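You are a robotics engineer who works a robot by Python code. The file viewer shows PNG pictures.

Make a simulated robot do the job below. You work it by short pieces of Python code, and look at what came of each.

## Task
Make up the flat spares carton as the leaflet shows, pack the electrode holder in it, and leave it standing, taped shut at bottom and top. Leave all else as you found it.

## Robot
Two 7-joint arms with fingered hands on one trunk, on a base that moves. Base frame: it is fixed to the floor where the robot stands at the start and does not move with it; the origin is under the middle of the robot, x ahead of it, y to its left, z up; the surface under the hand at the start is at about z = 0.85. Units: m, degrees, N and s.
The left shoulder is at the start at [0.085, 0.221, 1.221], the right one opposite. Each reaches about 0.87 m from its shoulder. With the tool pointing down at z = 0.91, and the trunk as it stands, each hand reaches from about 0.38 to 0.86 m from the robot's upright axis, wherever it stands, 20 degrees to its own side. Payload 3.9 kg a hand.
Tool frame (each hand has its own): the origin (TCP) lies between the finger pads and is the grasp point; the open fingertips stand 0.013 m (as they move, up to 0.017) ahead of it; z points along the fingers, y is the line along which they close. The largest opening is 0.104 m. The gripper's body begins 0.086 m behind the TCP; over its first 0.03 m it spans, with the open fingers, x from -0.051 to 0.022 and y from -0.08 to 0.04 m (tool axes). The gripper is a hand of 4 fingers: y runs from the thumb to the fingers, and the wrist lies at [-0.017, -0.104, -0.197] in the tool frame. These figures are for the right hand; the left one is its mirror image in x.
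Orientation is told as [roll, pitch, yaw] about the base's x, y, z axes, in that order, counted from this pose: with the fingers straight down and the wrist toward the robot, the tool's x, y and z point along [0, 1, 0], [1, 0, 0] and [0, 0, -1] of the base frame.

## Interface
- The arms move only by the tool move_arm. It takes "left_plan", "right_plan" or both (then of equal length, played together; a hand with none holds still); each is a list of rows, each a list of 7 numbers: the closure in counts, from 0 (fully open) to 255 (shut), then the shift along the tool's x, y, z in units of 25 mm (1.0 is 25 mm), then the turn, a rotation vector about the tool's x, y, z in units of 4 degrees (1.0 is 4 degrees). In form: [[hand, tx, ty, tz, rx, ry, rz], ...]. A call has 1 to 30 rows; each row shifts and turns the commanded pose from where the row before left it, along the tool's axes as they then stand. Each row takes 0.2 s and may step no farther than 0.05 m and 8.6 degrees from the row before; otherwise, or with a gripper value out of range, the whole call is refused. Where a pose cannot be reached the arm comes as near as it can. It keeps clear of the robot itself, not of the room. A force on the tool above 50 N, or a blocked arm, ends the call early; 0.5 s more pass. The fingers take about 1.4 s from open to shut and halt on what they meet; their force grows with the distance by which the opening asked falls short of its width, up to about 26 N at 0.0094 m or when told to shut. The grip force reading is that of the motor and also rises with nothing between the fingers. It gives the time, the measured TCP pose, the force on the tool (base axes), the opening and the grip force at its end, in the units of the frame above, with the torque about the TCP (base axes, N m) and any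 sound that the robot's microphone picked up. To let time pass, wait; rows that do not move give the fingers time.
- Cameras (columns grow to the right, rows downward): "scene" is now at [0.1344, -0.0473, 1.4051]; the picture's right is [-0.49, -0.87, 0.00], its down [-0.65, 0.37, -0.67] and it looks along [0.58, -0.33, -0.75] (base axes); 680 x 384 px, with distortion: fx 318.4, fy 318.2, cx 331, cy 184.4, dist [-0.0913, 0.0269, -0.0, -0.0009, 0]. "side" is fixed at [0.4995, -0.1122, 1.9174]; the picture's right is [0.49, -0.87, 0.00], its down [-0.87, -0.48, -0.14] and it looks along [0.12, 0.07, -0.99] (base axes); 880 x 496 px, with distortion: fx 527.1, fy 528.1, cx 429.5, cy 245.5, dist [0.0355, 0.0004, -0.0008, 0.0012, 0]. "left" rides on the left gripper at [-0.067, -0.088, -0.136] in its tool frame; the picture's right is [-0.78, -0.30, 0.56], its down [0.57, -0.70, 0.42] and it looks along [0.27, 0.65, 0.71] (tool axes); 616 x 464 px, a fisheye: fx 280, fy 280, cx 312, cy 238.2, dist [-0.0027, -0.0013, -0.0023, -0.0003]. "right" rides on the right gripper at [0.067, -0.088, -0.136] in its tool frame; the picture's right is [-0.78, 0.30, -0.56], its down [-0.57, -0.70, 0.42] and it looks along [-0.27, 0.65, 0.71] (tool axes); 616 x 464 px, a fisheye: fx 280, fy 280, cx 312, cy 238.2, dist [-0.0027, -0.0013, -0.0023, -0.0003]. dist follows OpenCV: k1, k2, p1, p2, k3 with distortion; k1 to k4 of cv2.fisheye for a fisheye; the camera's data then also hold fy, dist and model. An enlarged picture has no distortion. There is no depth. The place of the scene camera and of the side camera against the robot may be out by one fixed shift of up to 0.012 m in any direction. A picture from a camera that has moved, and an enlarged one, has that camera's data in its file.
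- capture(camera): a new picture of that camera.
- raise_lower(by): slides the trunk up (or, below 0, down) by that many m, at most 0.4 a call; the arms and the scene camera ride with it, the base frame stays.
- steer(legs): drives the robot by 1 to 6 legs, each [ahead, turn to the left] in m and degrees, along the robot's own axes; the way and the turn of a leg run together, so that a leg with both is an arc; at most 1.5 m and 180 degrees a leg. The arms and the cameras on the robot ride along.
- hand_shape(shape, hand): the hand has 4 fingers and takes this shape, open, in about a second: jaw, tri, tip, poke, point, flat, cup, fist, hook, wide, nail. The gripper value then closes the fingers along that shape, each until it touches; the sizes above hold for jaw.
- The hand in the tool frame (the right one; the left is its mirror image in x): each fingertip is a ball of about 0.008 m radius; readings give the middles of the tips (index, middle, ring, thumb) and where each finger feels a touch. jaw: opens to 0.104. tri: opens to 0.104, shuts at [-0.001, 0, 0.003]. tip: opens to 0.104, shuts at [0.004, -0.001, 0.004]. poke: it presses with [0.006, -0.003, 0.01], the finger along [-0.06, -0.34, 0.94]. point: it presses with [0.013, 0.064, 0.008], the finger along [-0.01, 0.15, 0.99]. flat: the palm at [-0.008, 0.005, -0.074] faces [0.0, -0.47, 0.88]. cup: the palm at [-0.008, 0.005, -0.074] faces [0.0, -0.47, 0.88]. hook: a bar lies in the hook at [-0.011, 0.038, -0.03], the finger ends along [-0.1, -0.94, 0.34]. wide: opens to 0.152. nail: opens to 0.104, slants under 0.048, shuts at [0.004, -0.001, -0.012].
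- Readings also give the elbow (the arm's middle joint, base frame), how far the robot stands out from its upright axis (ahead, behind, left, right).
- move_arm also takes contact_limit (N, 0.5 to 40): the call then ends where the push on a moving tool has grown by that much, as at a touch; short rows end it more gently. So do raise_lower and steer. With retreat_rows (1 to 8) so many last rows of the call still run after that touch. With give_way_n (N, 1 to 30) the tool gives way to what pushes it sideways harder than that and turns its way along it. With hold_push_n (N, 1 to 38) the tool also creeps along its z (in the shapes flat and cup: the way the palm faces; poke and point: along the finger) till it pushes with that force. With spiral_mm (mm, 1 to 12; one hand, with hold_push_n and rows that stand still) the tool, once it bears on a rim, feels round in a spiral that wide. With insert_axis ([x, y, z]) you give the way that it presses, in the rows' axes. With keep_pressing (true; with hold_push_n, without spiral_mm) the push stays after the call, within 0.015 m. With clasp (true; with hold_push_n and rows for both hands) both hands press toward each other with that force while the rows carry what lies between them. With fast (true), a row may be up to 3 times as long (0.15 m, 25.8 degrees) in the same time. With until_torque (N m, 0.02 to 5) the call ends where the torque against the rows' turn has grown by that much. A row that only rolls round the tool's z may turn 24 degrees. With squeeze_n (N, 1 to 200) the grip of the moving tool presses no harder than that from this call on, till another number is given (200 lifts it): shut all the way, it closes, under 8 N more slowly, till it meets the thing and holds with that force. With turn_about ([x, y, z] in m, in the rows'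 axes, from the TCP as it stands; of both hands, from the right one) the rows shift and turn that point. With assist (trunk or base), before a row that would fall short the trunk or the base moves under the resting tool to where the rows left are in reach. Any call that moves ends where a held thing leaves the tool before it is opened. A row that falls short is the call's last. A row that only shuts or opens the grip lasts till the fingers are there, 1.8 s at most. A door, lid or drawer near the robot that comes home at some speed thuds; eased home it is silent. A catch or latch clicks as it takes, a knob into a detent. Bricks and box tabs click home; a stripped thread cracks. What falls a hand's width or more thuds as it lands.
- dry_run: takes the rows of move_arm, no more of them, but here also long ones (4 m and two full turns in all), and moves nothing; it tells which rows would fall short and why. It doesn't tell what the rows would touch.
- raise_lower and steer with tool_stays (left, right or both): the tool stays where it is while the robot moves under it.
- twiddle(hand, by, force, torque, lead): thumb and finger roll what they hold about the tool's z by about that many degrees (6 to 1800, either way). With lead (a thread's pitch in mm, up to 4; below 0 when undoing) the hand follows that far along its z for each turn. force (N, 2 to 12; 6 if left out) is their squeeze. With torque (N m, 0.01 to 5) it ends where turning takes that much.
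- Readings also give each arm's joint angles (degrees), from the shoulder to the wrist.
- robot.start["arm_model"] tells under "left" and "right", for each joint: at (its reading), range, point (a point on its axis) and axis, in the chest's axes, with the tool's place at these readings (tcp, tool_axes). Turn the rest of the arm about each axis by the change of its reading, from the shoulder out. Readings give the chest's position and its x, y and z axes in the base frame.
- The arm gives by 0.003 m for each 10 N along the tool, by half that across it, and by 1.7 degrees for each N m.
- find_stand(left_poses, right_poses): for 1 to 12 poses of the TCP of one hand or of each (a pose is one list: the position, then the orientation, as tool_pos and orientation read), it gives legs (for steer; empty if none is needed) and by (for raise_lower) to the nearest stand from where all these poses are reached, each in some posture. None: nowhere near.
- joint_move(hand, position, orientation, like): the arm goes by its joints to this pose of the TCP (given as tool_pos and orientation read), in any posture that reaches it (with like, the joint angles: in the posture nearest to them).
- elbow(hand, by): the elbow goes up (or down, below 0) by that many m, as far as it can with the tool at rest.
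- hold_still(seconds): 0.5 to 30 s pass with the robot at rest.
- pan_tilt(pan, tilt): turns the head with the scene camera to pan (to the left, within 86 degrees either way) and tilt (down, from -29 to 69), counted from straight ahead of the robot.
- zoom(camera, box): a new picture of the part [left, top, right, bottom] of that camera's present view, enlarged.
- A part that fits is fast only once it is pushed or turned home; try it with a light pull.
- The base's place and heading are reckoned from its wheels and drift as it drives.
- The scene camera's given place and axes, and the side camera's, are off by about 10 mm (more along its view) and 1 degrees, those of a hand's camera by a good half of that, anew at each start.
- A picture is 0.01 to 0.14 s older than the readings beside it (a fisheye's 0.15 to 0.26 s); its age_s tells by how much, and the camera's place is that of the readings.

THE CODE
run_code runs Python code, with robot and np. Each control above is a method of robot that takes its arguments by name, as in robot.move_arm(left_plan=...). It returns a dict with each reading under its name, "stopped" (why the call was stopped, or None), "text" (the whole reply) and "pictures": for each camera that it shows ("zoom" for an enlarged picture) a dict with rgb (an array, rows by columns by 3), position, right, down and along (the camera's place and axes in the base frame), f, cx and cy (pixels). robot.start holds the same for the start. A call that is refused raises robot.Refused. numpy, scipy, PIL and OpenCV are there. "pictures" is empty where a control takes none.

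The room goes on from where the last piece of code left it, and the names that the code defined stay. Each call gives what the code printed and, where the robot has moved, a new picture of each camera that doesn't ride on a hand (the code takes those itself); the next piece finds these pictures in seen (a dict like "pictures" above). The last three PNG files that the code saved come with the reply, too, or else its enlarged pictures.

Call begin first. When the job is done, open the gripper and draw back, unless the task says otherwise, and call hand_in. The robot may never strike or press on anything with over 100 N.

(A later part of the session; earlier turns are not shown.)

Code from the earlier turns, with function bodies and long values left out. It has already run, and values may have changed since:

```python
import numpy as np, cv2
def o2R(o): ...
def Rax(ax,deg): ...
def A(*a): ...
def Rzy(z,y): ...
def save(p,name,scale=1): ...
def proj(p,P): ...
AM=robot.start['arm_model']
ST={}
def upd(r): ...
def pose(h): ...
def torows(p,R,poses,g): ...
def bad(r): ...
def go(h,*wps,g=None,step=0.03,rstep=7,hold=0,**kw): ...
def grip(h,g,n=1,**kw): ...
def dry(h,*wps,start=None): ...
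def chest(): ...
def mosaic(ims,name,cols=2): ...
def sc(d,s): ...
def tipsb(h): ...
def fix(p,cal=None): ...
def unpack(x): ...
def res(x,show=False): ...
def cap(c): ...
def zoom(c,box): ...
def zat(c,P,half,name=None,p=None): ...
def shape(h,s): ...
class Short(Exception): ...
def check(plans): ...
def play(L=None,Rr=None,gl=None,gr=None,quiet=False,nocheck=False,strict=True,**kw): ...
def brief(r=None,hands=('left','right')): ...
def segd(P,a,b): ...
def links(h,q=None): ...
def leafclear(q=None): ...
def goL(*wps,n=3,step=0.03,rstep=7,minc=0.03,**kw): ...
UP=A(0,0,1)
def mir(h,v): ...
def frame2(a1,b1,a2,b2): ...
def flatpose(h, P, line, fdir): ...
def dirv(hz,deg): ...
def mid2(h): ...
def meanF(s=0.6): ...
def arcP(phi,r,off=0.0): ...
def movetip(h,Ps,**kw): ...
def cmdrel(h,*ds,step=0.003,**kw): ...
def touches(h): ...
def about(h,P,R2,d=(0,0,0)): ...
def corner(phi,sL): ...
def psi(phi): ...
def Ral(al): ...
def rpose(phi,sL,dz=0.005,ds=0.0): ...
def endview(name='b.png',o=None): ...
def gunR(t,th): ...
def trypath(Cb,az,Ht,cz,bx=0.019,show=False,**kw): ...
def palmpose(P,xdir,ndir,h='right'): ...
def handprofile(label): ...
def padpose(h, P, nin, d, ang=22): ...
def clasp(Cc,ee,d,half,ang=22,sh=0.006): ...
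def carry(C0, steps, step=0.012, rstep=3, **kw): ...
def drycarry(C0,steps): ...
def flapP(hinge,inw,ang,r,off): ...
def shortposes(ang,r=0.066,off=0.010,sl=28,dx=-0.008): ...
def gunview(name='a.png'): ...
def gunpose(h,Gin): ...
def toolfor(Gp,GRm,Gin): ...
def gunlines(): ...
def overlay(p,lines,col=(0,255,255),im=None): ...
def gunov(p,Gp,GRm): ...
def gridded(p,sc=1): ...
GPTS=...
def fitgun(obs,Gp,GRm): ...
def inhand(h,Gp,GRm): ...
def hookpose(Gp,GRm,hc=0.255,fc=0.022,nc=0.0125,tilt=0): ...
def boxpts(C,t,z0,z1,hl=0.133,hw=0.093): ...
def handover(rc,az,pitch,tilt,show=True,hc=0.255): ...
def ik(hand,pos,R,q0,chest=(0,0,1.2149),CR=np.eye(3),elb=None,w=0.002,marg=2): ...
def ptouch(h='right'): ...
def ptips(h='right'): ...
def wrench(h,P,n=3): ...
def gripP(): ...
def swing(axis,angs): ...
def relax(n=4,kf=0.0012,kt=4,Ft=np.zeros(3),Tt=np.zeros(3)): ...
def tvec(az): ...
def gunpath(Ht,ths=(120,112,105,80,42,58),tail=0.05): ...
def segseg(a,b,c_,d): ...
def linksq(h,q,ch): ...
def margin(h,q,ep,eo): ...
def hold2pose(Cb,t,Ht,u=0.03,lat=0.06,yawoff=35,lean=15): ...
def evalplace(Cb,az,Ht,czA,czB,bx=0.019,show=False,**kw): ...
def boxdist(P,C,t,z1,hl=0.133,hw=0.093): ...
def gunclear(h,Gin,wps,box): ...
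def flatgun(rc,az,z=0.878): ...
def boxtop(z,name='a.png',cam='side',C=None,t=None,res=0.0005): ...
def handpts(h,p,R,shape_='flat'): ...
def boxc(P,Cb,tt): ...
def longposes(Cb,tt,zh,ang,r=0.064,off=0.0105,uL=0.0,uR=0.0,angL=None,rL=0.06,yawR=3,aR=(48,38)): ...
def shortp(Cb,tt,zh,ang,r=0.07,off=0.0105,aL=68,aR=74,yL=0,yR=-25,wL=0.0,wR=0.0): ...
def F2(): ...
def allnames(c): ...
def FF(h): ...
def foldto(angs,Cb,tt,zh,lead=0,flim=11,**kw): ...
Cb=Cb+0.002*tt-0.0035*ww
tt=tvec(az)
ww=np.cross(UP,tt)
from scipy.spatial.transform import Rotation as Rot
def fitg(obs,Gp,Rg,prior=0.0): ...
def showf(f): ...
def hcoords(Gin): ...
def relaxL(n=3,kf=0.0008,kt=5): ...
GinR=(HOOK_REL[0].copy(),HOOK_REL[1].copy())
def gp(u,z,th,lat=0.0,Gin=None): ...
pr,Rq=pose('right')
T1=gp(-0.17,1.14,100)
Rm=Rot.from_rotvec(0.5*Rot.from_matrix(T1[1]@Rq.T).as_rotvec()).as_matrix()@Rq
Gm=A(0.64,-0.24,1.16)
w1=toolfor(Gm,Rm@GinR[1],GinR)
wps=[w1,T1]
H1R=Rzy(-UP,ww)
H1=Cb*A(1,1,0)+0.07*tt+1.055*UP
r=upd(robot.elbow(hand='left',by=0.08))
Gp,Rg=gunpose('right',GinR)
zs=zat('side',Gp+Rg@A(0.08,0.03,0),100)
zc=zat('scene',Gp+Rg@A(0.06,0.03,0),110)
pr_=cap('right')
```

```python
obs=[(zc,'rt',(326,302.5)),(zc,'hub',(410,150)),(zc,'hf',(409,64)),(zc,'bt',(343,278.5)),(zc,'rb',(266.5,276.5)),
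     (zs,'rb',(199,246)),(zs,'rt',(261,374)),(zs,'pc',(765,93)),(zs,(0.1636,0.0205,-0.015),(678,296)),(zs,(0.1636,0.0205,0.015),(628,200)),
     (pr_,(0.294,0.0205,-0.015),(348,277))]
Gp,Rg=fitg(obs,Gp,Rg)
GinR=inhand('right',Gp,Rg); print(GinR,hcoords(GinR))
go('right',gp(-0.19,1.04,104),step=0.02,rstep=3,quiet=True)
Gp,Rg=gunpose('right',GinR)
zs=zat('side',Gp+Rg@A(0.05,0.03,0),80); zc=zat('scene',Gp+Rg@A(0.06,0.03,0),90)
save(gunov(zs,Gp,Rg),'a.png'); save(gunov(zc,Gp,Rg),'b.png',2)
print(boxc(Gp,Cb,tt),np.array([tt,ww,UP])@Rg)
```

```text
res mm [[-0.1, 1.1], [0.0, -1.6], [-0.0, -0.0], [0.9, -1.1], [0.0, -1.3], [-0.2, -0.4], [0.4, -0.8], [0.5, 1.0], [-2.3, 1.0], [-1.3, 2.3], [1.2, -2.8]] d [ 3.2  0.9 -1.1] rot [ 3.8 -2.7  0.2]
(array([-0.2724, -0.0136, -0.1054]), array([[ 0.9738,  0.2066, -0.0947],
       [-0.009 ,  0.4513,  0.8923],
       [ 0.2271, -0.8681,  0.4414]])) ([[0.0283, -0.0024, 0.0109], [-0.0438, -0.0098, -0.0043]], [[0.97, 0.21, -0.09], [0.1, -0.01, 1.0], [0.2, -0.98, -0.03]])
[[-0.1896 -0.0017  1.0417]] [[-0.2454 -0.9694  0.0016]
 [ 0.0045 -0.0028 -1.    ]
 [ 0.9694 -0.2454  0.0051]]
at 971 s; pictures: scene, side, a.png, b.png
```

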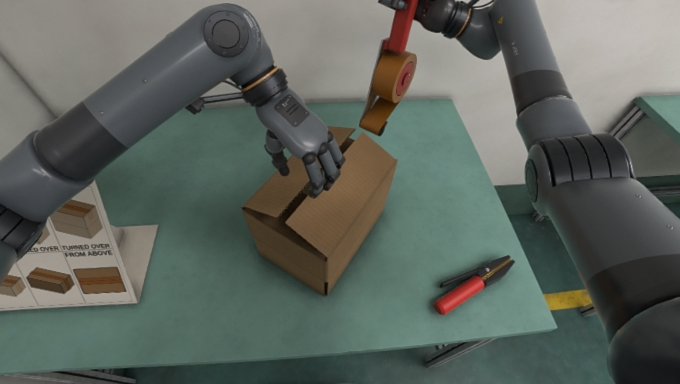

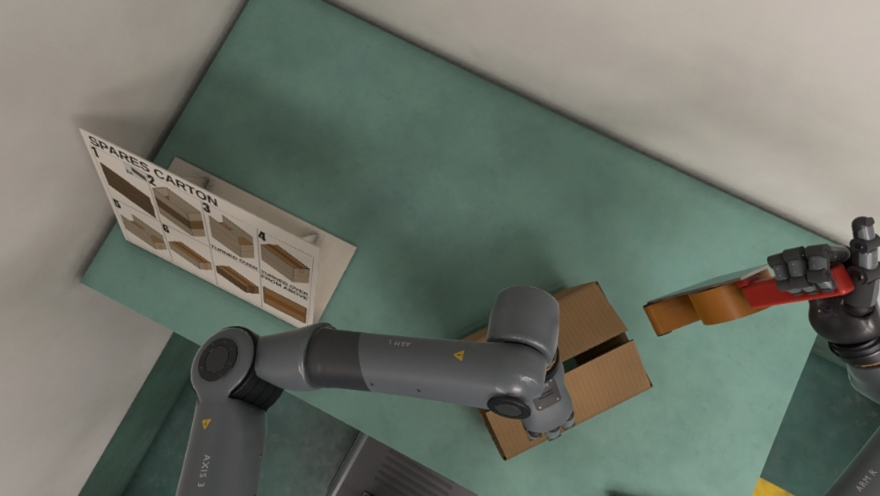

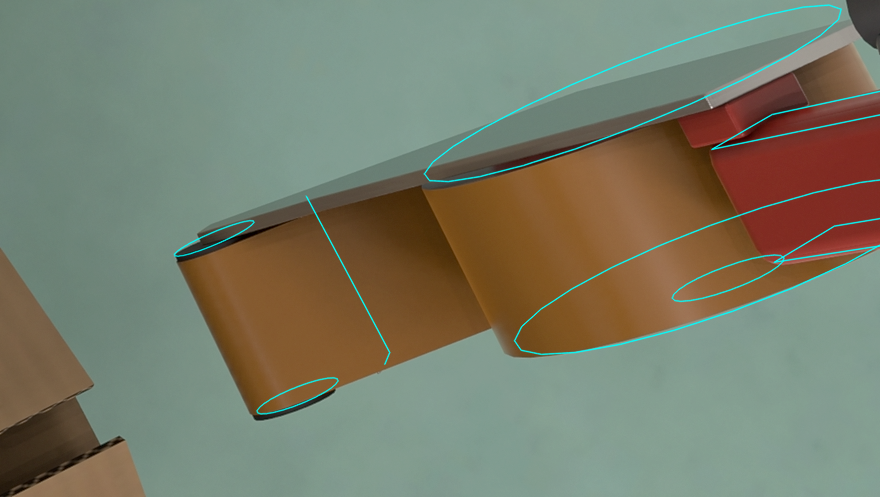

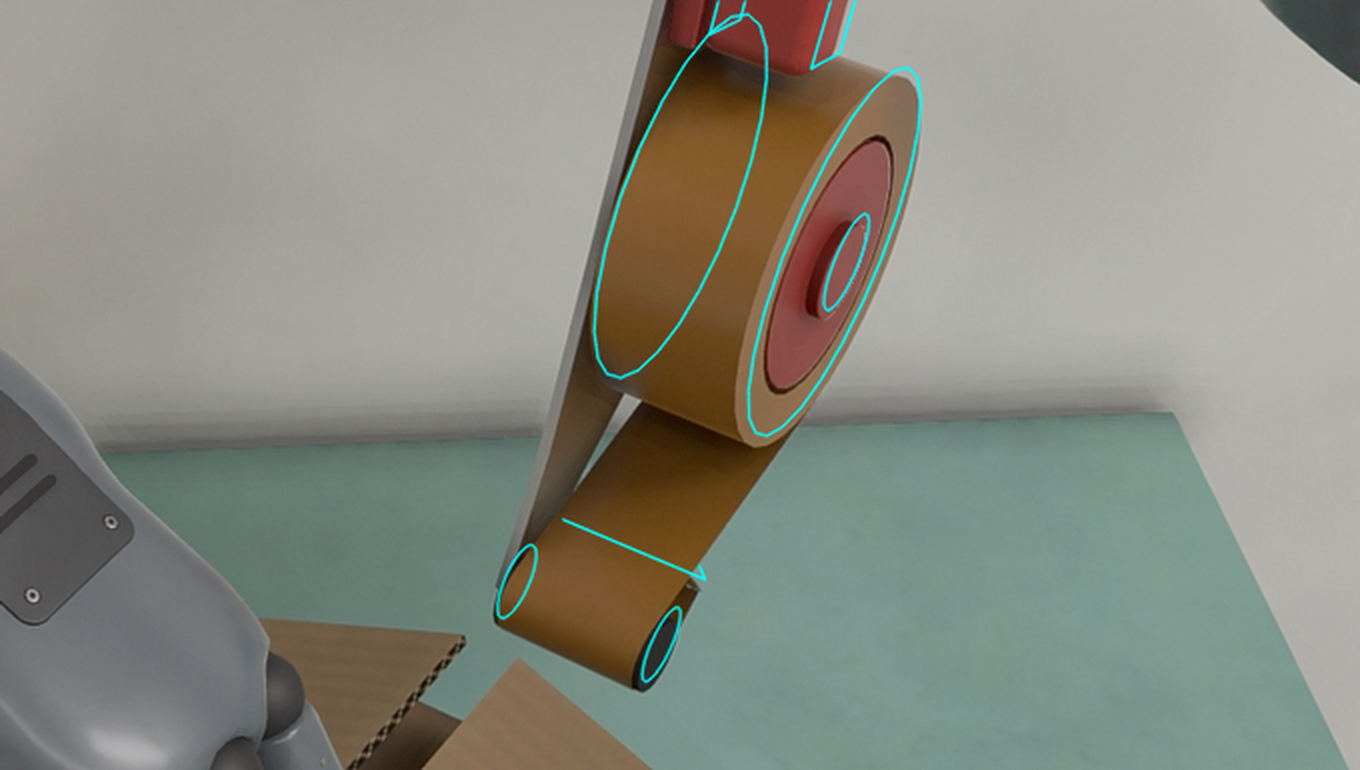

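```python
Gp,Rg=gunpose('right',GinR)
Rg=Rax(UP,-2.0)@Rg; Gp=Gp+0.001*ww-0.0015*UP
GinR=inhand('right',Gp,Rg)
go('left',(H1+0.035*UP,H1R),step=0.015,quiet=True)
for z_ in (1.078,1.068,1.060):
    go('left',(A(H1[0],H1[1],z_),H1R),step=0.005,quiet=True); print(z_,np.array([tt,ww,UP])@FF('left'),boxc(tipsb('left'),Cb,tt).round(3).tolist())
r=upd(robot.move_arm(left_plan=[[140,0,0,0,0,0,0]]*8,hold_push_n=16,keep_pressing=True)); brief(r,('left',)); print(r['text'][:600])
print(boxc(tipsb('left'),Cb,tt).round(4).tolist())
boxtop(1.044,'a.png',C=Cb,t=tt)
save(zat('scene',Cb*A(1,1,0)+1.04*UP,120),'b.png',2)
```

```text
1.078 [-0.1392  0.025   1.5   ] [[0.079, 0.032, 1.076], [0.058, 0.032, 1.077], [0.038, 0.033, 1.079], [0.07, -0.031, 1.078]]
1.068 [ 0.0961 -0.6639  4.4   ] [[0.079, 0.03, 1.064], [0.058, 0.029, 1.064], [0.038, 0.031, 1.067], [0.07, -0.033, 1.066]]
1.06 [ 0.5387 -0.5998  5.6   ] [[0.08, 0.031, 1.058], [0.059, 0.032, 1.06], [0.038, 0.033, 1.061], [0.07, -0.031, 1.06]]
t=976.7 stopped=None
 left p=[0.4677, -0.2892, 1.0559] o=[-0.1, -0.1, -124.7] F=[0.9, -0.2, 14.7] T=[-0.22, 0.12, 0.03] gap=0.0475 gf=0.0 q=[44.7, 39.4, -44.4, 107.9, 94.3, -87.1, -59.8] elb=[0.3104, 0.0484, 1.2103]
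  | left_mean force: [0.41, 0.32, 11.67]
  | left_still pressing with: 16
  | left_touch: [[-0.0139, 0.0326, 0.0127], [0.0121, 0.0292, 0.0137], -, [-0.0038, -0.0367, 0.0123]]
  | right_mean force: [0.07, 0.09, -4.12]
  | right_touch: [[0.0078, -0.007, -0.0489], [-0.0103, -0.0057, -0.0547], [-0.0291, -0.0038, -0.0577], [0.0215, -0.0083, -0.0711]]
time_s: 976.7
left_tool_pos: [0.4677, -0.2892, 1.0559]
left_orientation: [-0.1, -0.1, -124.7]
left_wrist_force: [0.9, -0.2, 14.7]
left_mean force: [0.41, 0.32, 11.67]
left_still pressing with: 16
left_torque: [-0.22, 0.12, 0.03]
left_finger_gap: 0.0475
left_gripper_force: 0.0
left_shape: jaw
left_fingertips: [[-0.0094, 0.0307, 0.0039], [0.0109, 0.0323, 0.0036], [0.0318, 0.0323, 0.001], [0.0, -0.0326, 0.0017]]
left_touch: [[-0.0139, 0.0326, 0.0127], [0.0121, 0.0292, 0.0137], -, [-0.0038, -0.0367, 0.0123]]
left_joint angles: [44.7, 39.4, -44.4, 107.9, 94.3, -87.1, -59.8]
left_elbow: [0.3104, 0.0
[[0.0789, 0.0333, 1.0521], [0.0586, 0.0349, 1.0523], [0.0377, 0.0349, 1.0549], [0.0696, -0.03, 1.0541]]
at 977 s; pictures: scene, side, a.png, b.png
```

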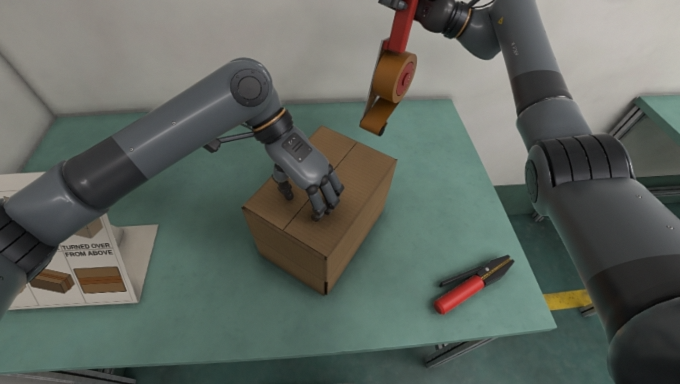

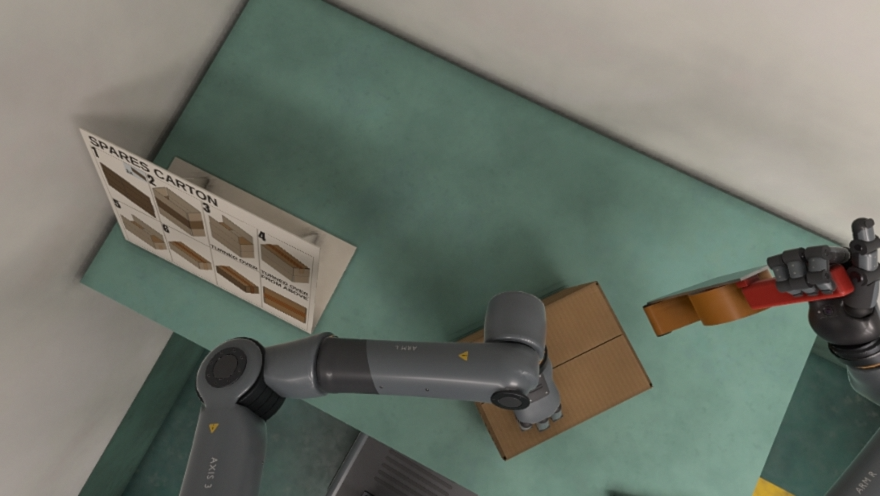

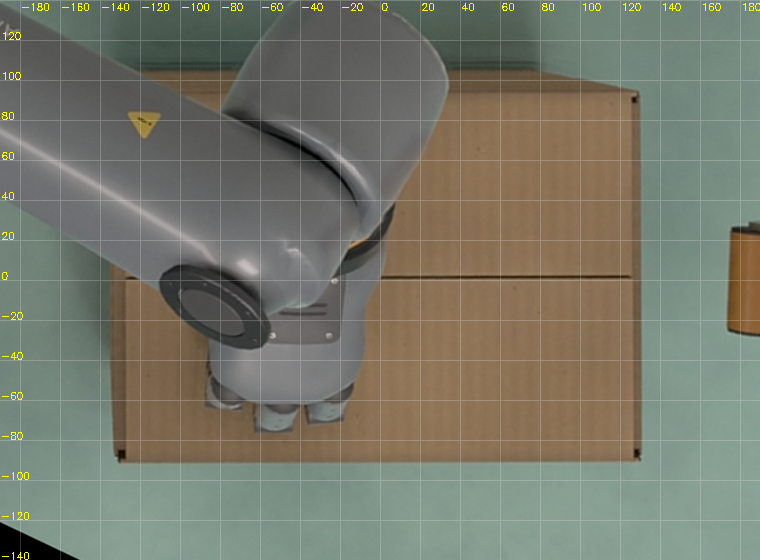

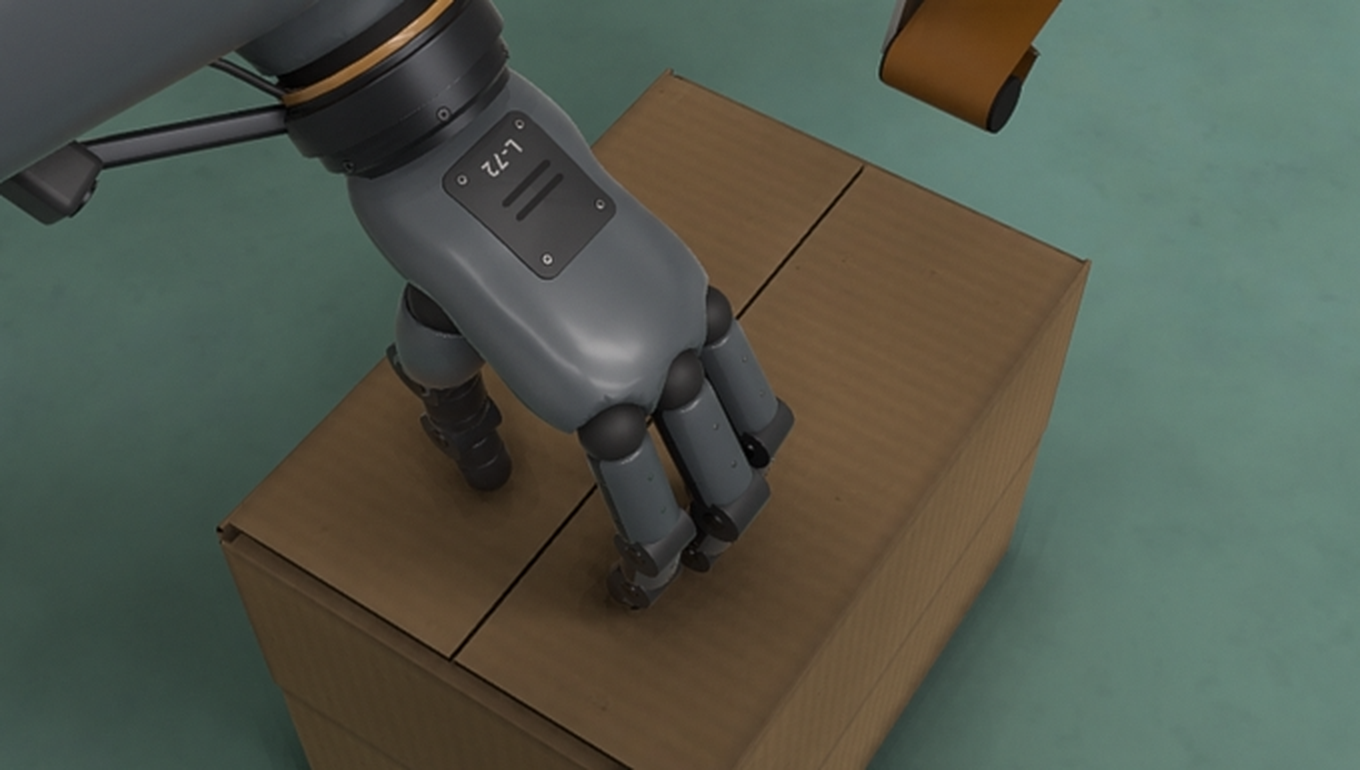

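```python
Cb=Cb+0.001*tt-0.0015*ww
HT=1.043
go('right',gp(-0.165,1.02,112),gp(-0.160,0.986,112),step=0.012,rstep=3,quiet=True)
upd(robot.hold_still(seconds=0.6))
CMD={'right':pose('right')}
BB=lambda: np.array([tt,ww,UP])
def gstate(tag=''):
    Gp,Rg=gunpose('right',GinR); c_=boxc(Gp,Cb,tt)[0]
    F=FF('right')+A(0,0,4.1); hb=BB()@Rg[:,0]; zb=BB()@Rg[:,2]
    P=gripP(); Tg=np.array(ST['right_torque'])+np.cross(pose('right')[0]-P,FF('right'))
    th=np.degrees(np.arctan2(hb[2],hb[0]))
    print('%s u %.4f lat %.4f z %.4f th %.1f roll %.1f yaw %.1f | F'%(tag,c_[0],c_[1],c_[2],th,np.degrees(zb[2]),np.degrees(zb[0])),(BB()@F).round(1),'Tg',(BB()@Tg).round(2),'| L',(BB()@FF('left')).round(1),'ix',ptips()[0][1:],ptips()[2][1:], ST.get('sound','') )
    return c_,BB()@F,th
def gmove(*wps,step=0.005,rstep=2,hold=0,chk=True,**kw):
    P=[];p,R=CMD['right']
    for w_ in wps:
        tgt=gp(*w_)
        n=int(np.ceil(max(np.linalg.norm(tgt[0]-p)/step,np.degrees(Rot.from_matrix(tgt[1]@R.T).magnitude())/rstep,1e-6)))
        G0=p+R@GinR[0]; G1=tgt[0]+tgt[1]@GinR[0]; rv=Rot.from_matrix(tgt[1]@R.T).as_rotvec()
        for i in range(1,n+1):
            Ri=Rot.from_rotvec(rv*i/n).as_matrix()@R; P.append((G0+(G1-G0)*i/n-Ri@GinR[0],Ri))
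        p,R=tgt
    P+= [P[-1]]*hold
    rows=torows(*CMD['right'],P,255)
    if chk:
        t_=robot.dry_run(right_plan=rows[:30])['text']
        if 'every row is in reach' not in t_: raise Short(t_[:400])
    for i in range(0,len(rows),30):
        ST.pop('sound',None)
        r=upd(robot.move_arm(right_plan=rows[i:i+30],**kw))
        if bad(r): print(r['text'][-700:]); CMD['right']=pose('right'); raise Short('stopped')
    CMD['right']=(p,R)
    extra=[k for k in r if k not in KNOWN]
    for k in extra: print('  >>',k,r[k])
    return r
KNOWN=set(['stopped','text','pictures','time_s','trunk travel left (down, up)','robot x, y, heading','stands out','chest position','chest axes','head pan, tilt','stops so far']+[h+'_'+k for h in ('left','right') for k in ('tool_pos','orientation','wrist_force','torque','finger_gap','gripper_force','shape','fingertips','joint angles','elbow','mean force','touch','still pressing with')])
gstate(); print(ST['right_joint angles'])
for u_ in (-0.152,-0.147,-0.144,-0.141,-0.138):
    gmove((u_,0.986,112),hold=1); c_,F,th=gstate('cmd %.3f'%u_)
    if F[0]<-3: break
Gp,Rg=gunpose('right',GinR)
save(zat('side',Gp+A(0,0,0.03),60),'a.png'); save(zat('scene',Gp+A(0,0,0.03),60),'b.png')
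```

```text
Traceback (most recent call last):
  File "code146", line 3, in <module>
    go('right',gp(-0.165,1.02,112),gp(-0.160,0.986,112),step=0.012,rstep=3,quiet=True)
    ~~^^^^^^^^^^^^^^^^^^^^^^^^^^^^^^^^^^^^^^^^^^^^^^^^^^^^^^^^^^^^^^^^^^^^^^^^^^^^^^^^
  File "code34", line 19, in play
    if not nocheck: check(PP)
                    ~~~~~^^^^
  File "code34", line 11, in check
    if 'every row is in reach' not in r['text']: raise Short(r['text'].split('\n')[0])
                                                 ^^^^^^^^^^^^^^^^^^^^^^^^^^^^^^^^^^^^^
Short: right hand would fall short: row 3, 5 (row 3: the arm is stretched; short by 0.008 m and 2.0 degrees; the last pose is in reach with the trunk moved by -0.05 m; with assist the robot looks for a place from which the rows are in reach)
at 977 s; pictures: scene, side
```

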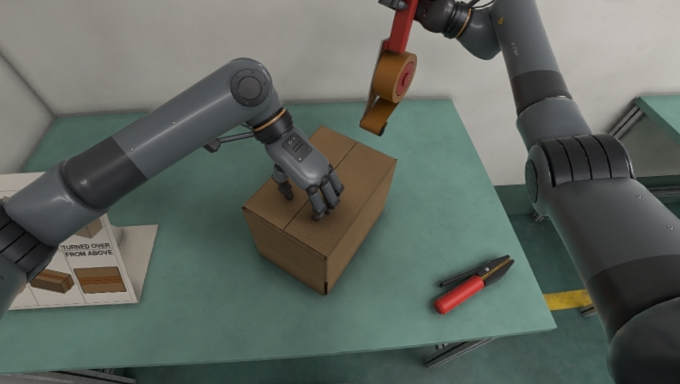

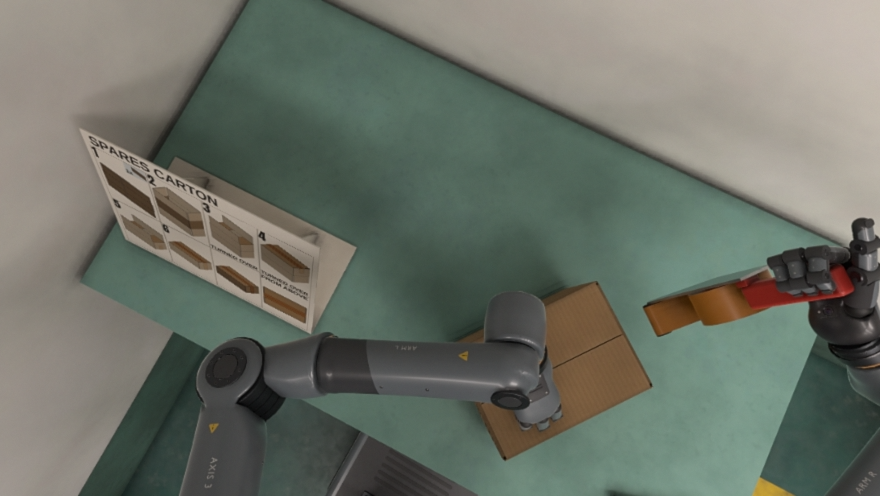

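```python
path=[(-0.158,0.986,120),(-0.158,0.986,112),(-0.158,0.986,104),(-0.145,1.043,104),(-0.06,1.055,98),(0.0,1.055,98),(0.06,1.055,98),(0.133,1.055,98),(0.133,1.055,80),(0.145,1.043,65),(0.145,1.02,50),(0.145,0.975,42),(0.145,0.975,58)]
for cz in (1.26,1.30,1.35,1.40,1.48):
    ch=(A(0.018,-0.312,cz),np.eye(3)); q=np.array(ST['right_joint angles']); out=[]
    for u_,z_,th in path:
        p,R=gp(u_,z_,th); q,ep,eo,pts=ik('right',p,R,q,*ch)
        out.append('%d(%d,%d)'%(margin('right',q,ep,eo),q[3],q[5]))
    print(cz,' '.join(out))
print(AM['right']['range'])
```

```text
1.26 -7(20,-87) 31(42,-83) 35(59,-79) 39(67,-75) 42(99,-63) 32(111,-55) 21(122,-46) 10(133,-41) 2(141,-49) -4(141,-82) 2(141,-81) 4(139,-43) 2(141,-26)
1.3 -12(20,-87) 27(33,-87) 34(56,-80) 38(66,-76) 41(98,-63) 32(111,-55) 21(122,-47) 10(133,-40) 2(141,-47) -2(141,-81) 2(141,-73) 7(136,-37) 5(138,-22)
1.35 -21(20,-87) -5(20,-91) 31(48,-83) 36(62,-78) 40(96,-64) 34(109,-57) 23(120,-49) 12(131,-40) 3(140,-45) 2(141,-73) 6(137,-29) 13(130,-31) 10(133,-17)
1.4 -32(20,-86) -15(20,-90) 26(33,-88) 34(56,-80) 39(92,-66) 38(105,-59) 27(116,-51) 16(127,-41) 6(137,-42) 8(135,-13) 11(132,-23) 19(124,-24) 15(128,-11)
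1.48 -52(20,-83) -34(20,-87) -16(20,-91) 27(36,-87) 37(84,-70) 37(97,-62) 35(108,-55) 24(119,-46) 12(131,-39) 14(129,-8) 21(122,-14) 30(113,-13) 25(118,-3)
[[-66.0, 170.0], [-23.0, 147.0], [-147.0, 147.0], [2.0, 144.0], [-164.0, 164.0], [-115.0, 115.0], [-172.0, 172.0]]
at 977 s; pictures: none, as the robot has not moved
```

```python
HT=1.043
go('right',gp(-0.165,1.02,104),gp(-0.158,0.986,104),step=0.012,rstep=3,quiet=True)
upd(robot.hold_still(seconds=0.6))
CMD={'right':pose('right')}
BB=lambda: np.array([tt,ww,UP])
def gstate(tag=''):
    Gp,Rg=gunpose('right',GinR); c_=boxc(Gp,Cb,tt)[0]
    F=FF('right')+A(0,0,4.1); hb=BB()@Rg[:,0]; zb=BB()@Rg[:,2]
    P=gripP(); Tg=np.array(ST['right_torque'])+np.cross(pose('right')[0]-P,FF('right'))
    th=np.degrees(np.arctan2(hb[2],hb[0]))
    print('%s u %.4f lat %.4f z %.4f th %.1f roll %.1f yaw %.1f | F'%(tag,c_[0],c_[1],c_[2],th,np.degrees(zb[2]),np.degrees(zb[0])),(BB()@F).round(1),'Tg',(BB()@Tg).round(2),'| L',(BB()@FF('left')).round(1),'ix',ptips()[0][1:],ptips()[2][1:])
    return c_,BB()@F,th
def gmove(*wps,step=0.005,rstep=2,hold=0,chk=True,**kw):
    P=[];p,R=CMD['right']
    for w_ in wps:
        tgt=gp(*w_)
        n=int(np.ceil(max(np.linalg.norm(tgt[0]-p)/step,np.degrees(Rot.from_matrix(tgt[1]@R.T).magnitude())/rstep,1e-6)))
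        G0=p+R@GinR[0]; G1=tgt[0]+tgt[1]@GinR[0]; rv=Rot.from_matrix(tgt[1]@R.T).as_rotvec()
        for i in range(1,n+1):
            Ri=Rot.from_rotvec(rv*i/n).as_matrix()@R; P.append((G0+(G1-G0)*i/n-Ri@GinR[0],Ri))
        p,R=tgt
    P+= [P[-1]]*hold
    rows=torows(*CMD['right'],P,255)
    if chk:
        t_=robot.dry_run(right_plan=rows[:30])['text']
        if 'every row is in reach' not in t_: raise Short(t_[:400])
    for i in range(0,len(rows),30):
        r=upd(robot.move_arm(right_plan=rows[i:i+30],**kw))
        for k in r:
            if k not in KNOWN: print('  >>',k,r[k])
        if bad(r): print(r['text'][-700:]); CMD['right']=pose('right'); raise Short('stopped')
    CMD['right']=(p,R)
    return r
KNOWN=set(['stopped','text','pictures','time_s','trunk travel left (down, up)','robot x, y, heading','stands out','chest position','chest axes','head pan, tilt','stops so far']+[h+'_'+k for h in ('left','right') for k in ('tool_pos','orientation','wrist_force','torque','finger_gap','gripper_force','shape','fingertips','joint angles','elbow','mean force','touch','still pressing with')])
gstate(); print(ST['right_joint angles'])
for u_ in (-0.152,-0.147,-0.144,-0.141,-0.138):
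    gmove((u_,0.986,104),hold=1); c_,F,th=gstate('cmd %.3f'%u_)
    if F[0]<-3: break
Gp,Rg=gunpose('right',GinR)
save(zat('side',Gp+A(0,0,0.03),60),'a.png'); save(zat('scene',Gp+A(0,0,0.03),60),'b.png')
```

```text
u -0.1550 lat -0.0004 z 0.9858 th 104.3 roll -0.1 yaw 0.0 | F [ 0.5 -0.  -0.5] Tg [-0.08  0.05  0.04] | L [ 0.8 -0.1 14.7] ix [0.001, 0.032] [-0.001, 0.023]
[51.4, 23.1, 1.0, 47.1, 124.7, -79.0, 29.0]
  >> right joints allow a turn about the tool's z of [40.0, -30.0]
cmd -0.152 u -0.1507 lat -0.0004 z 0.9872 th 104.3 roll -0.1 yaw 0.0 | F [0.9 0.  0.6] Tg [-0.14  0.   -0.  ] | L [-0.6 -0.3 15.3] ix [0.001, 0.032] [-0.001, 0.023]
  >> right joints allow a turn about the tool's z of [40.0, -40.0]
cmd -0.147 u -0.1501 lat -0.0036 z 0.9847 th 104.0 roll 0.1 yaw 0.0 | F [-0.7 -0.1 -0.2] Tg [-0.09  0.02 -0.04] | L [-1.5 -0.8 17.1] ix [0.001, 0.032] [-0.001, 0.023]
  >> right joints allow a turn about the tool's z of [40.0, -40.0]
cmd -0.144 u -0.1441 lat -0.0021 z 0.9852 th 104.0 roll 0.1 yaw 0.0 | F [-0.2 -0.2 -0.2] Tg [-0.08  0.04  0.  ] | L [ 0.6  0.4 16.4] ix [0.001, 0.032] [-0.001, 0.023]
  >> right joints allow a turn about the tool's z of [50.0, -40.0]
cmd -0.141 u -0.1459 lat -0.0032 z 0.9840 th 103.7 roll 0.0 yaw -0.0 | F [-0.4  0.1 -0.4] Tg [-0.1  0.2  0. ] | L [ 0.3  0.1 15.2] ix [0.001, 0.032] [-0.001, 0.023]
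  >> right joints allow a turn about the tool's z of [50.0, -40.0]
cmd -0.138 u -0.1423 lat -0.0016 z 0.9853 th 103.6 roll -0.1 yaw 0.1 | F [-1.  -0.8 -1. ] Tg [-0.09  0.41  0.05] | L [ 0.6 -0.1 16.5] ix [0.001, 0.032] [-0.001, 0.023]
at 984 s; pictures: scene, side, a.png, b.png
```

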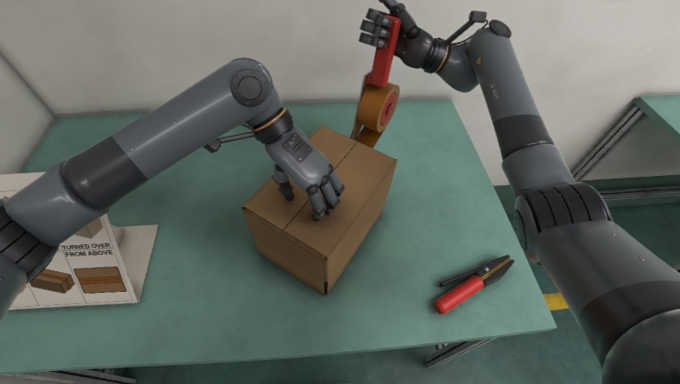

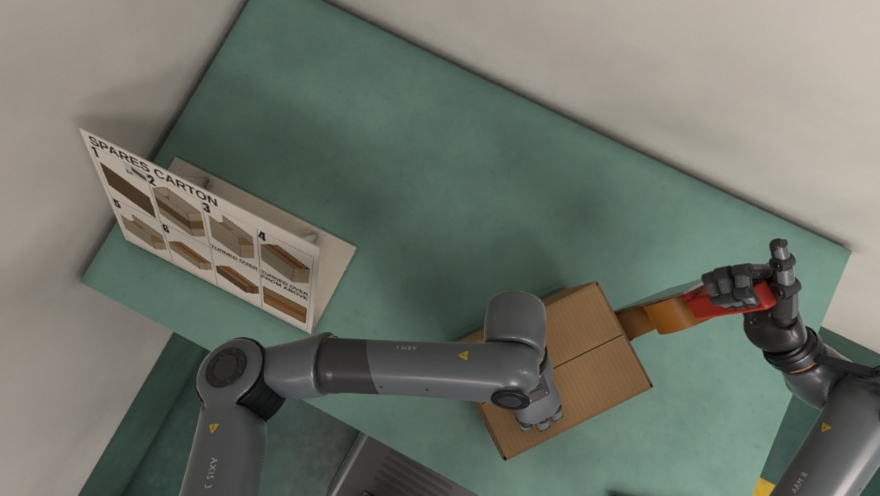

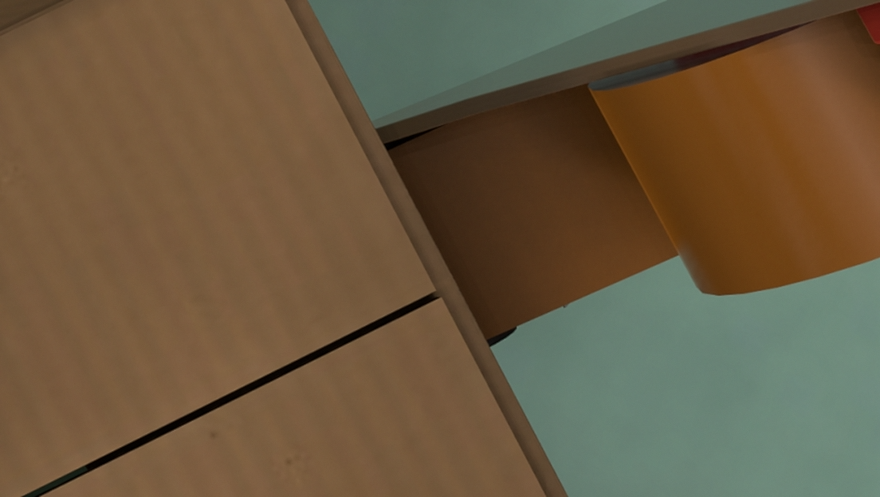

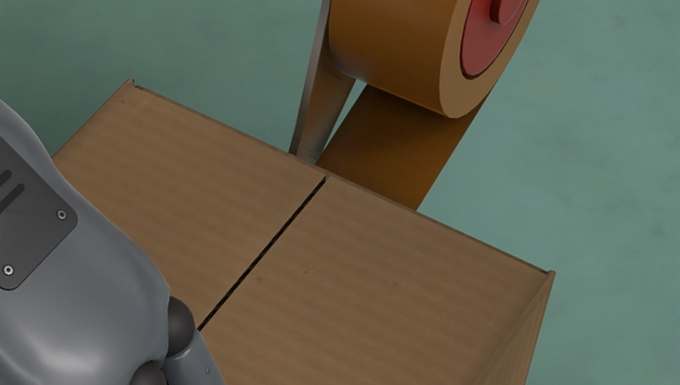

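```python
KNOWN|={"right joints allow a turn about the tool's z of","left joints allow a turn about the tool's z of"}
uc=-0.138
for k in range(6):
    uc+=0.003
    gmove((uc,0.986,104),hold=2); c_,F,th=gstate('cmd %.3f'%uc); print('     mean',(BB()@(np.array(ST['right_mean force'])+A(0,0,4.1))).round(1))
    P=gripP(); Tg=BB()@(np.array(ST['right_torque'])+np.cross(pose('right')[0]-P,FF('right')))
    if Tg[1]>0.95: break
```

```text
cmd -0.135 u -0.1425 lat -0.0024 z 0.9846 th 103.3 roll -0.1 yaw 0.1 | F [-1.9  0.4  0.1] Tg [-0.11  0.43  0.06] | L [ 0.  -0.4 15.2] ix [0.001, 0.032] [-0.001, 0.022]
     mean [-1.8  0.1 -0.1]
cmd -0.132 u -0.1405 lat -0.0009 z 0.9830 th 103.0 roll 0.1 yaw 0.1 | F [-2.2  0.2  0. ] Tg [-0.17  0.65  0.02] | L [ 0.   1.  16.7] ix [0.001, 0.032] [-0.001, 0.022]
     mean [-2.5  0.1 -0.1]
cmd -0.129 u -0.1372 lat -0.0011 z 0.9848 th 102.8 roll -0.0 yaw -0.0 | F [-3.5 -0.6  0. ] Tg [-0.03  0.75  0.06] | L [ 0.5 -0.9 16.1] ix [0.001, 0.032] [-0.001, 0.022]
     mean [-3.1  0.   0.4]
cmd -0.126 u -0.1367 lat -0.0022 z 0.9850 th 102.5 roll 0.1 yaw 0.2 | F [-2.6 -1.2 -0.5] Tg [-0.12  0.94  0.01] | L [ 1.1 -0.7 17.1] ix [0.001, 0.032] [-0.001, 0.022]
     mean [-3.7 -0.3 -0.1]
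cmd -0.123 u -0.1352 lat -0.0016 z 0.9844 th 102.1 roll 0.1 yaw 0.1 | F [-4.5  0.4 -0.2] Tg [-0.22  1.1   0.07] | L [ 1.3  0.4 16.2] ix [0.001, 0.032] [-0.001, 0.022]
     mean [-4.1 -0.6  0.1]
at 989 s; pictures: scene, side
```

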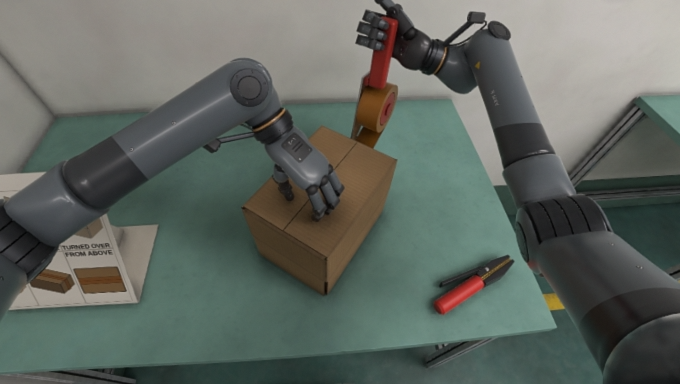

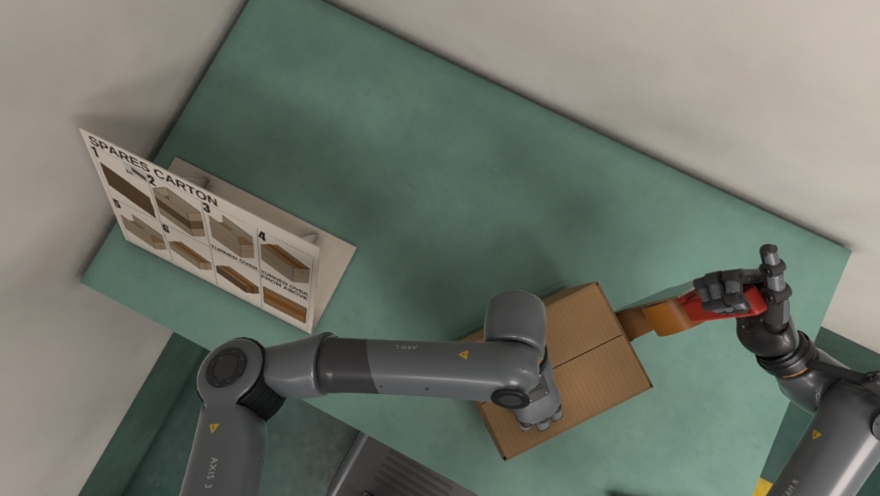

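```python
def mF(): return (BB()@(np.array(ST['right_mean force'])+A(0,0,4.1)))
for z_ in (0.990,0.996,1.004,1.012):
    gmove((-0.123,z_,104),step=0.003,hold=3); gstate('cmd z %.3f'%z_); print('     mean',mF().round(1))
print(ST['text'][-500:])
```

```text
cmd z 0.990 u -0.1354 lat -0.0016 z 0.9871 th 102.0 roll 0.1 yaw 0.1 | F [-3.8 -0.5  0. ] Tg [-0.12  1.12  0.05] | L [ 2.1 -0.6 17.7] ix [0.001, 0.033] [-0.001, 0.022]
     mean [-4.3 -0.1 -0.2]
cmd z 0.996 u -0.1338 lat -0.0023 z 0.9921 th 102.2 roll 0.2 yaw 0.1 | F [-4.9  0.4 -0.4] Tg [-0.12  1.1   0.08] | L [ 1.2  0.6 16.9] ix [0.001, 0.033] [-0.001, 0.022]
     mean [-4.2  0.  -0.1]
  >> heard rip
cmd z 1.004 u -0.1354 lat -0.0022 z 1.0014 th 102.2 roll 0.1 yaw 0.1 | F [-3.9 -0.2  0.3] Tg [-0.07  1.02  0.06] | L [ 2.3  0.  18.1] ix [0.001, 0.033] [-0.001, 0.022]
     mean [-4.  -0.2 -0.4]
  >> heard rip
cmd z 1.012 u -0.1349 lat -0.0025 z 1.0093 th 102.2 roll 0.1 yaw 0.1 | F [-3.3  1.  -0.9] Tg [-0.13  1.11  0.1 ] | L [ 2.2 -0.2 14.6] ix [0.001, 0.033] [-0.001, 0.022]
     mean [-4.1  0.1 -0.3]
204, -0.0104, -0.0717]]
right_joint angles: [44.6, 24.8, -2.0, 64.3, 125.7, -72.0, 34.7]
right_elbow: [0.3288, -0.6237, 1.188]
right joints allow a turn about the tool's z of: [60.0, -60.0]
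trunk travel left (down, up): [-0.803, 0.137]
robot x, y, heading: [0.019, -0.315, 0.3]
stands out: [0.753, 0.238, 0.435, 0.378]
chest position: [0.0166, -0.3128, 1.3492]
chest axes: [[1.0, 0.0041, 0.0002], [-0.0041, 1.0, 0.0004], [-0.0002, -0.0004, 1.0]]
head pan, tilt: [0.0, 52.1]
heard: rip
stops so far: 3
at 995 s; pictures: scene, side
```

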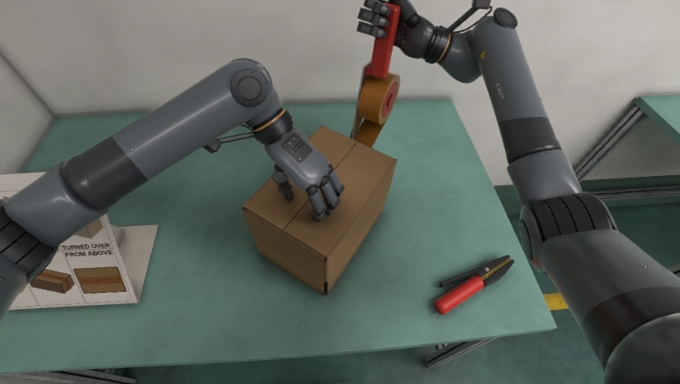

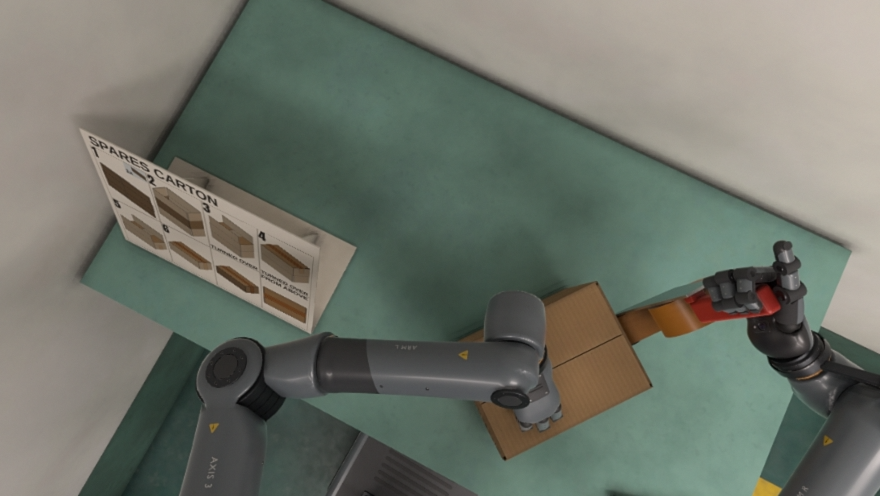

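```python
for w_ in ((-0.123,1.026,104),(-0.123,1.040,104),(-0.122,1.046,104),(-0.120,1.050,104),(-0.117,1.052,104)):
    gmove(w_,step=0.003,hold=2); gstate('cmd %s'%(w_,)); print('     mean',mF().round(1))
Gp,Rg=gunpose('right',GinR)
save(zat('side',Gp+A(0,0,0.01),50),'a.png'); save(zat('scene',Gp+A(0,0,0.01),50),'b.png')
```

```text
cmd (-0.123, 1.026, 104) u -0.1351 lat 0.0000 z 1.0221 th 102.3 roll 0.1 yaw 0.1 | F [-4.1  0.2  0.3] Tg [-0.13  0.98  0.1 ] | L [ 1.5  0.1 15.3] ix [0.001, 0.033] [-0.001, 0.022]
     mean [-4.  -0.2 -0.3]
  >> heard rip
cmd (-0.123, 1.04, 104) u -0.1342 lat -0.0007 z 1.0382 th 102.4 roll -0.1 yaw 0.1 | F [-3.8  0.2 -0.6] Tg [-0.13  1.02  0.09] | L [ 1.2  0.1 16.6] ix [0.001, 0.033] [-0.001, 0.022]
     mean [-4.1  0.3 -0.3]
cmd (-0.122, 1.046, 104) u -0.1355 lat -0.0013 z 1.0437 th 102.1 roll 0.1 yaw 0.1 | F [-4.3 -0.5 -0.4] Tg [-0.11  1.1   0.07] | L [ 2.5  0.5 16.6] ix [0.001, 0.033] [-0.001, 0.022]
     mean [-3.7 -0.1  0. ]
  >> heard rip
cmd (-0.12, 1.05, 104) u -0.1334 lat -0.0012 z 1.0484 th 102.0 roll 0.1 yaw 0.1 | F [-4.4  0.6  1.8] Tg [-0.08  1.    0.09] | L [ 1.2  0.9 16.2] ix [0.001, 0.033] [-0.001, 0.022]
     mean [-4.6  0.1  2.3]
cmd (-0.117, 1.052, 104) u -0.1289 lat -0.0010 z 1.0527 th 102.1 roll 0.1 yaw 0.2 | F [-4.4  0.6  5.3] Tg [-0.05  0.81  0.11] | L [ 1.  -0.4 16.2] ix [0.001, 0.033] [-0.001, 0.022]
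     mean [-4.3 -0.1  6. ]
at 1001 s; pictures: scene, side, a.png, b.png
```

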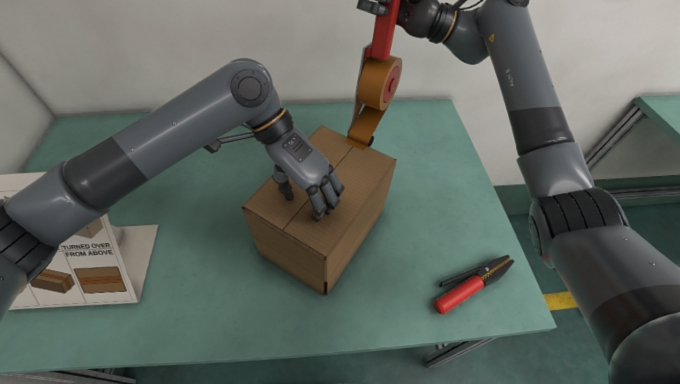

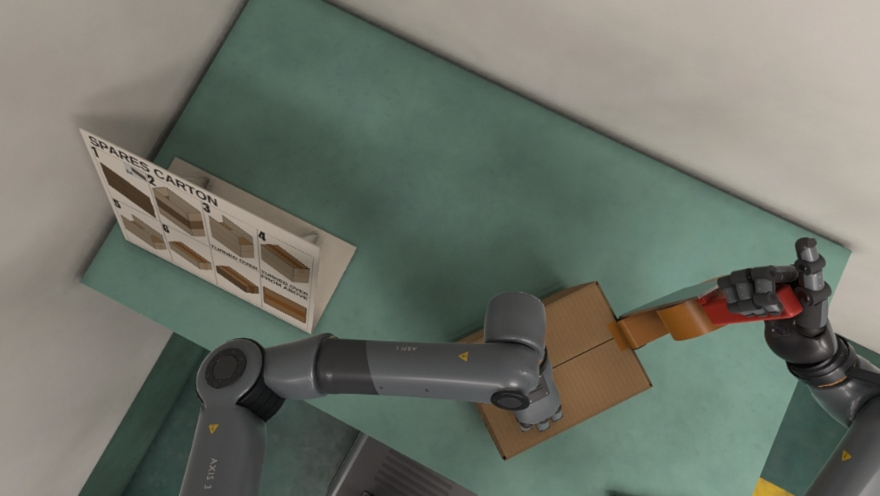

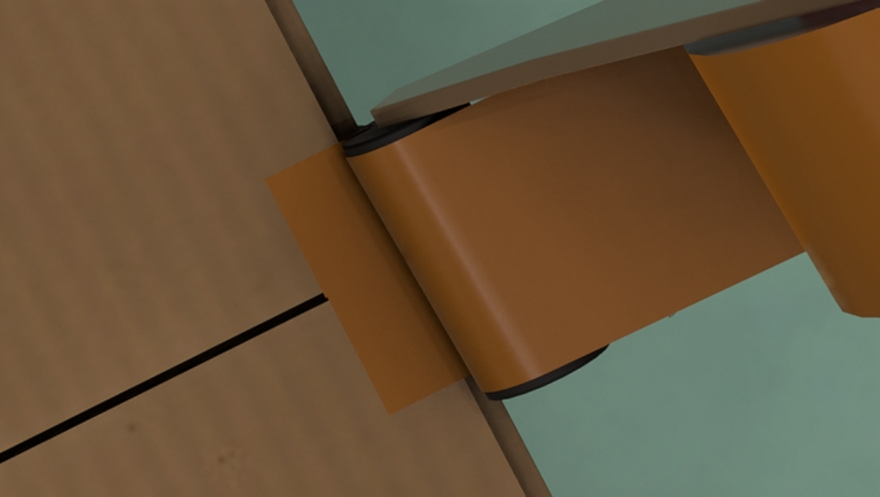

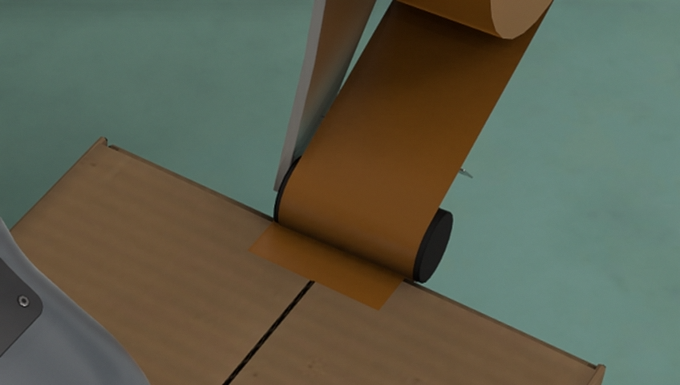

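```python
for w_ in ((-0.117,1.054,104),(-0.115,1.055,103),(-0.110,1.055,102),(-0.100,1.055,100)):
    gmove(w_,step=0.003,hold=2); gstate('cmd %s'%(w_,)); print('     mean',mF().round(1))
Gp,Rg=gunpose('right',GinR)
save(zat('side',Gp+A(0,0,0.01),50),'a.png'); save(zat('scene',Gp+A(0,0,0.01),50),'b.png')
```

```text
cmd (-0.117, 1.054, 104) u -0.1276 lat -0.0019 z 1.0544 th 102.5 roll -0.0 yaw 0.2 | F [-3.6 -0.6  4.3] Tg [-0.02  0.69  0.04] | L [-0.6 -0.7 14.2] ix [0.001, 0.033] [-0.001, 0.022]
     mean [-3.5 -0.1  4. ]
cmd (-0.115, 1.055, 103) u -0.1258 lat -0.0020 z 1.0544 th 101.6 roll 0.1 yaw 0.1 | F [-3.7  0.2  3.3] Tg [-0.01  0.85  0.07] | L [ 1.3 -0.3 16.6] ix [0.001, 0.033] [-0.001, 0.022]
     mean [-4.   0.1  4. ]
cmd (-0.11, 1.055, 102) u -0.1238 lat -0.0018 z 1.0548 th 99.9 roll -0.1 yaw -0.2 | F [-4.8 -0.6  3.8] Tg [-0.    1.05  0.1 ] | L [ 1.1 -1.4 15.7] ix [0.001, 0.033] [-0.001, 0.022]
     mean [-5.3  0.   4.1]
cmd (-0.1, 1.055, 100) u -0.1197 lat -0.0014 z 1.0561 th 96.8 roll 0.1 yaw -0.1 | F [-6.2  0.4  6.4] Tg [-0.05  1.36  0.12] | L [ 0.5 -0.7 17.1] ix [0.001, 0.033] [-0.002, 0.023]
     mean [-6.1  0.2  7.5]
at 1007 s; pictures: scene, side, a.png, b.png
```

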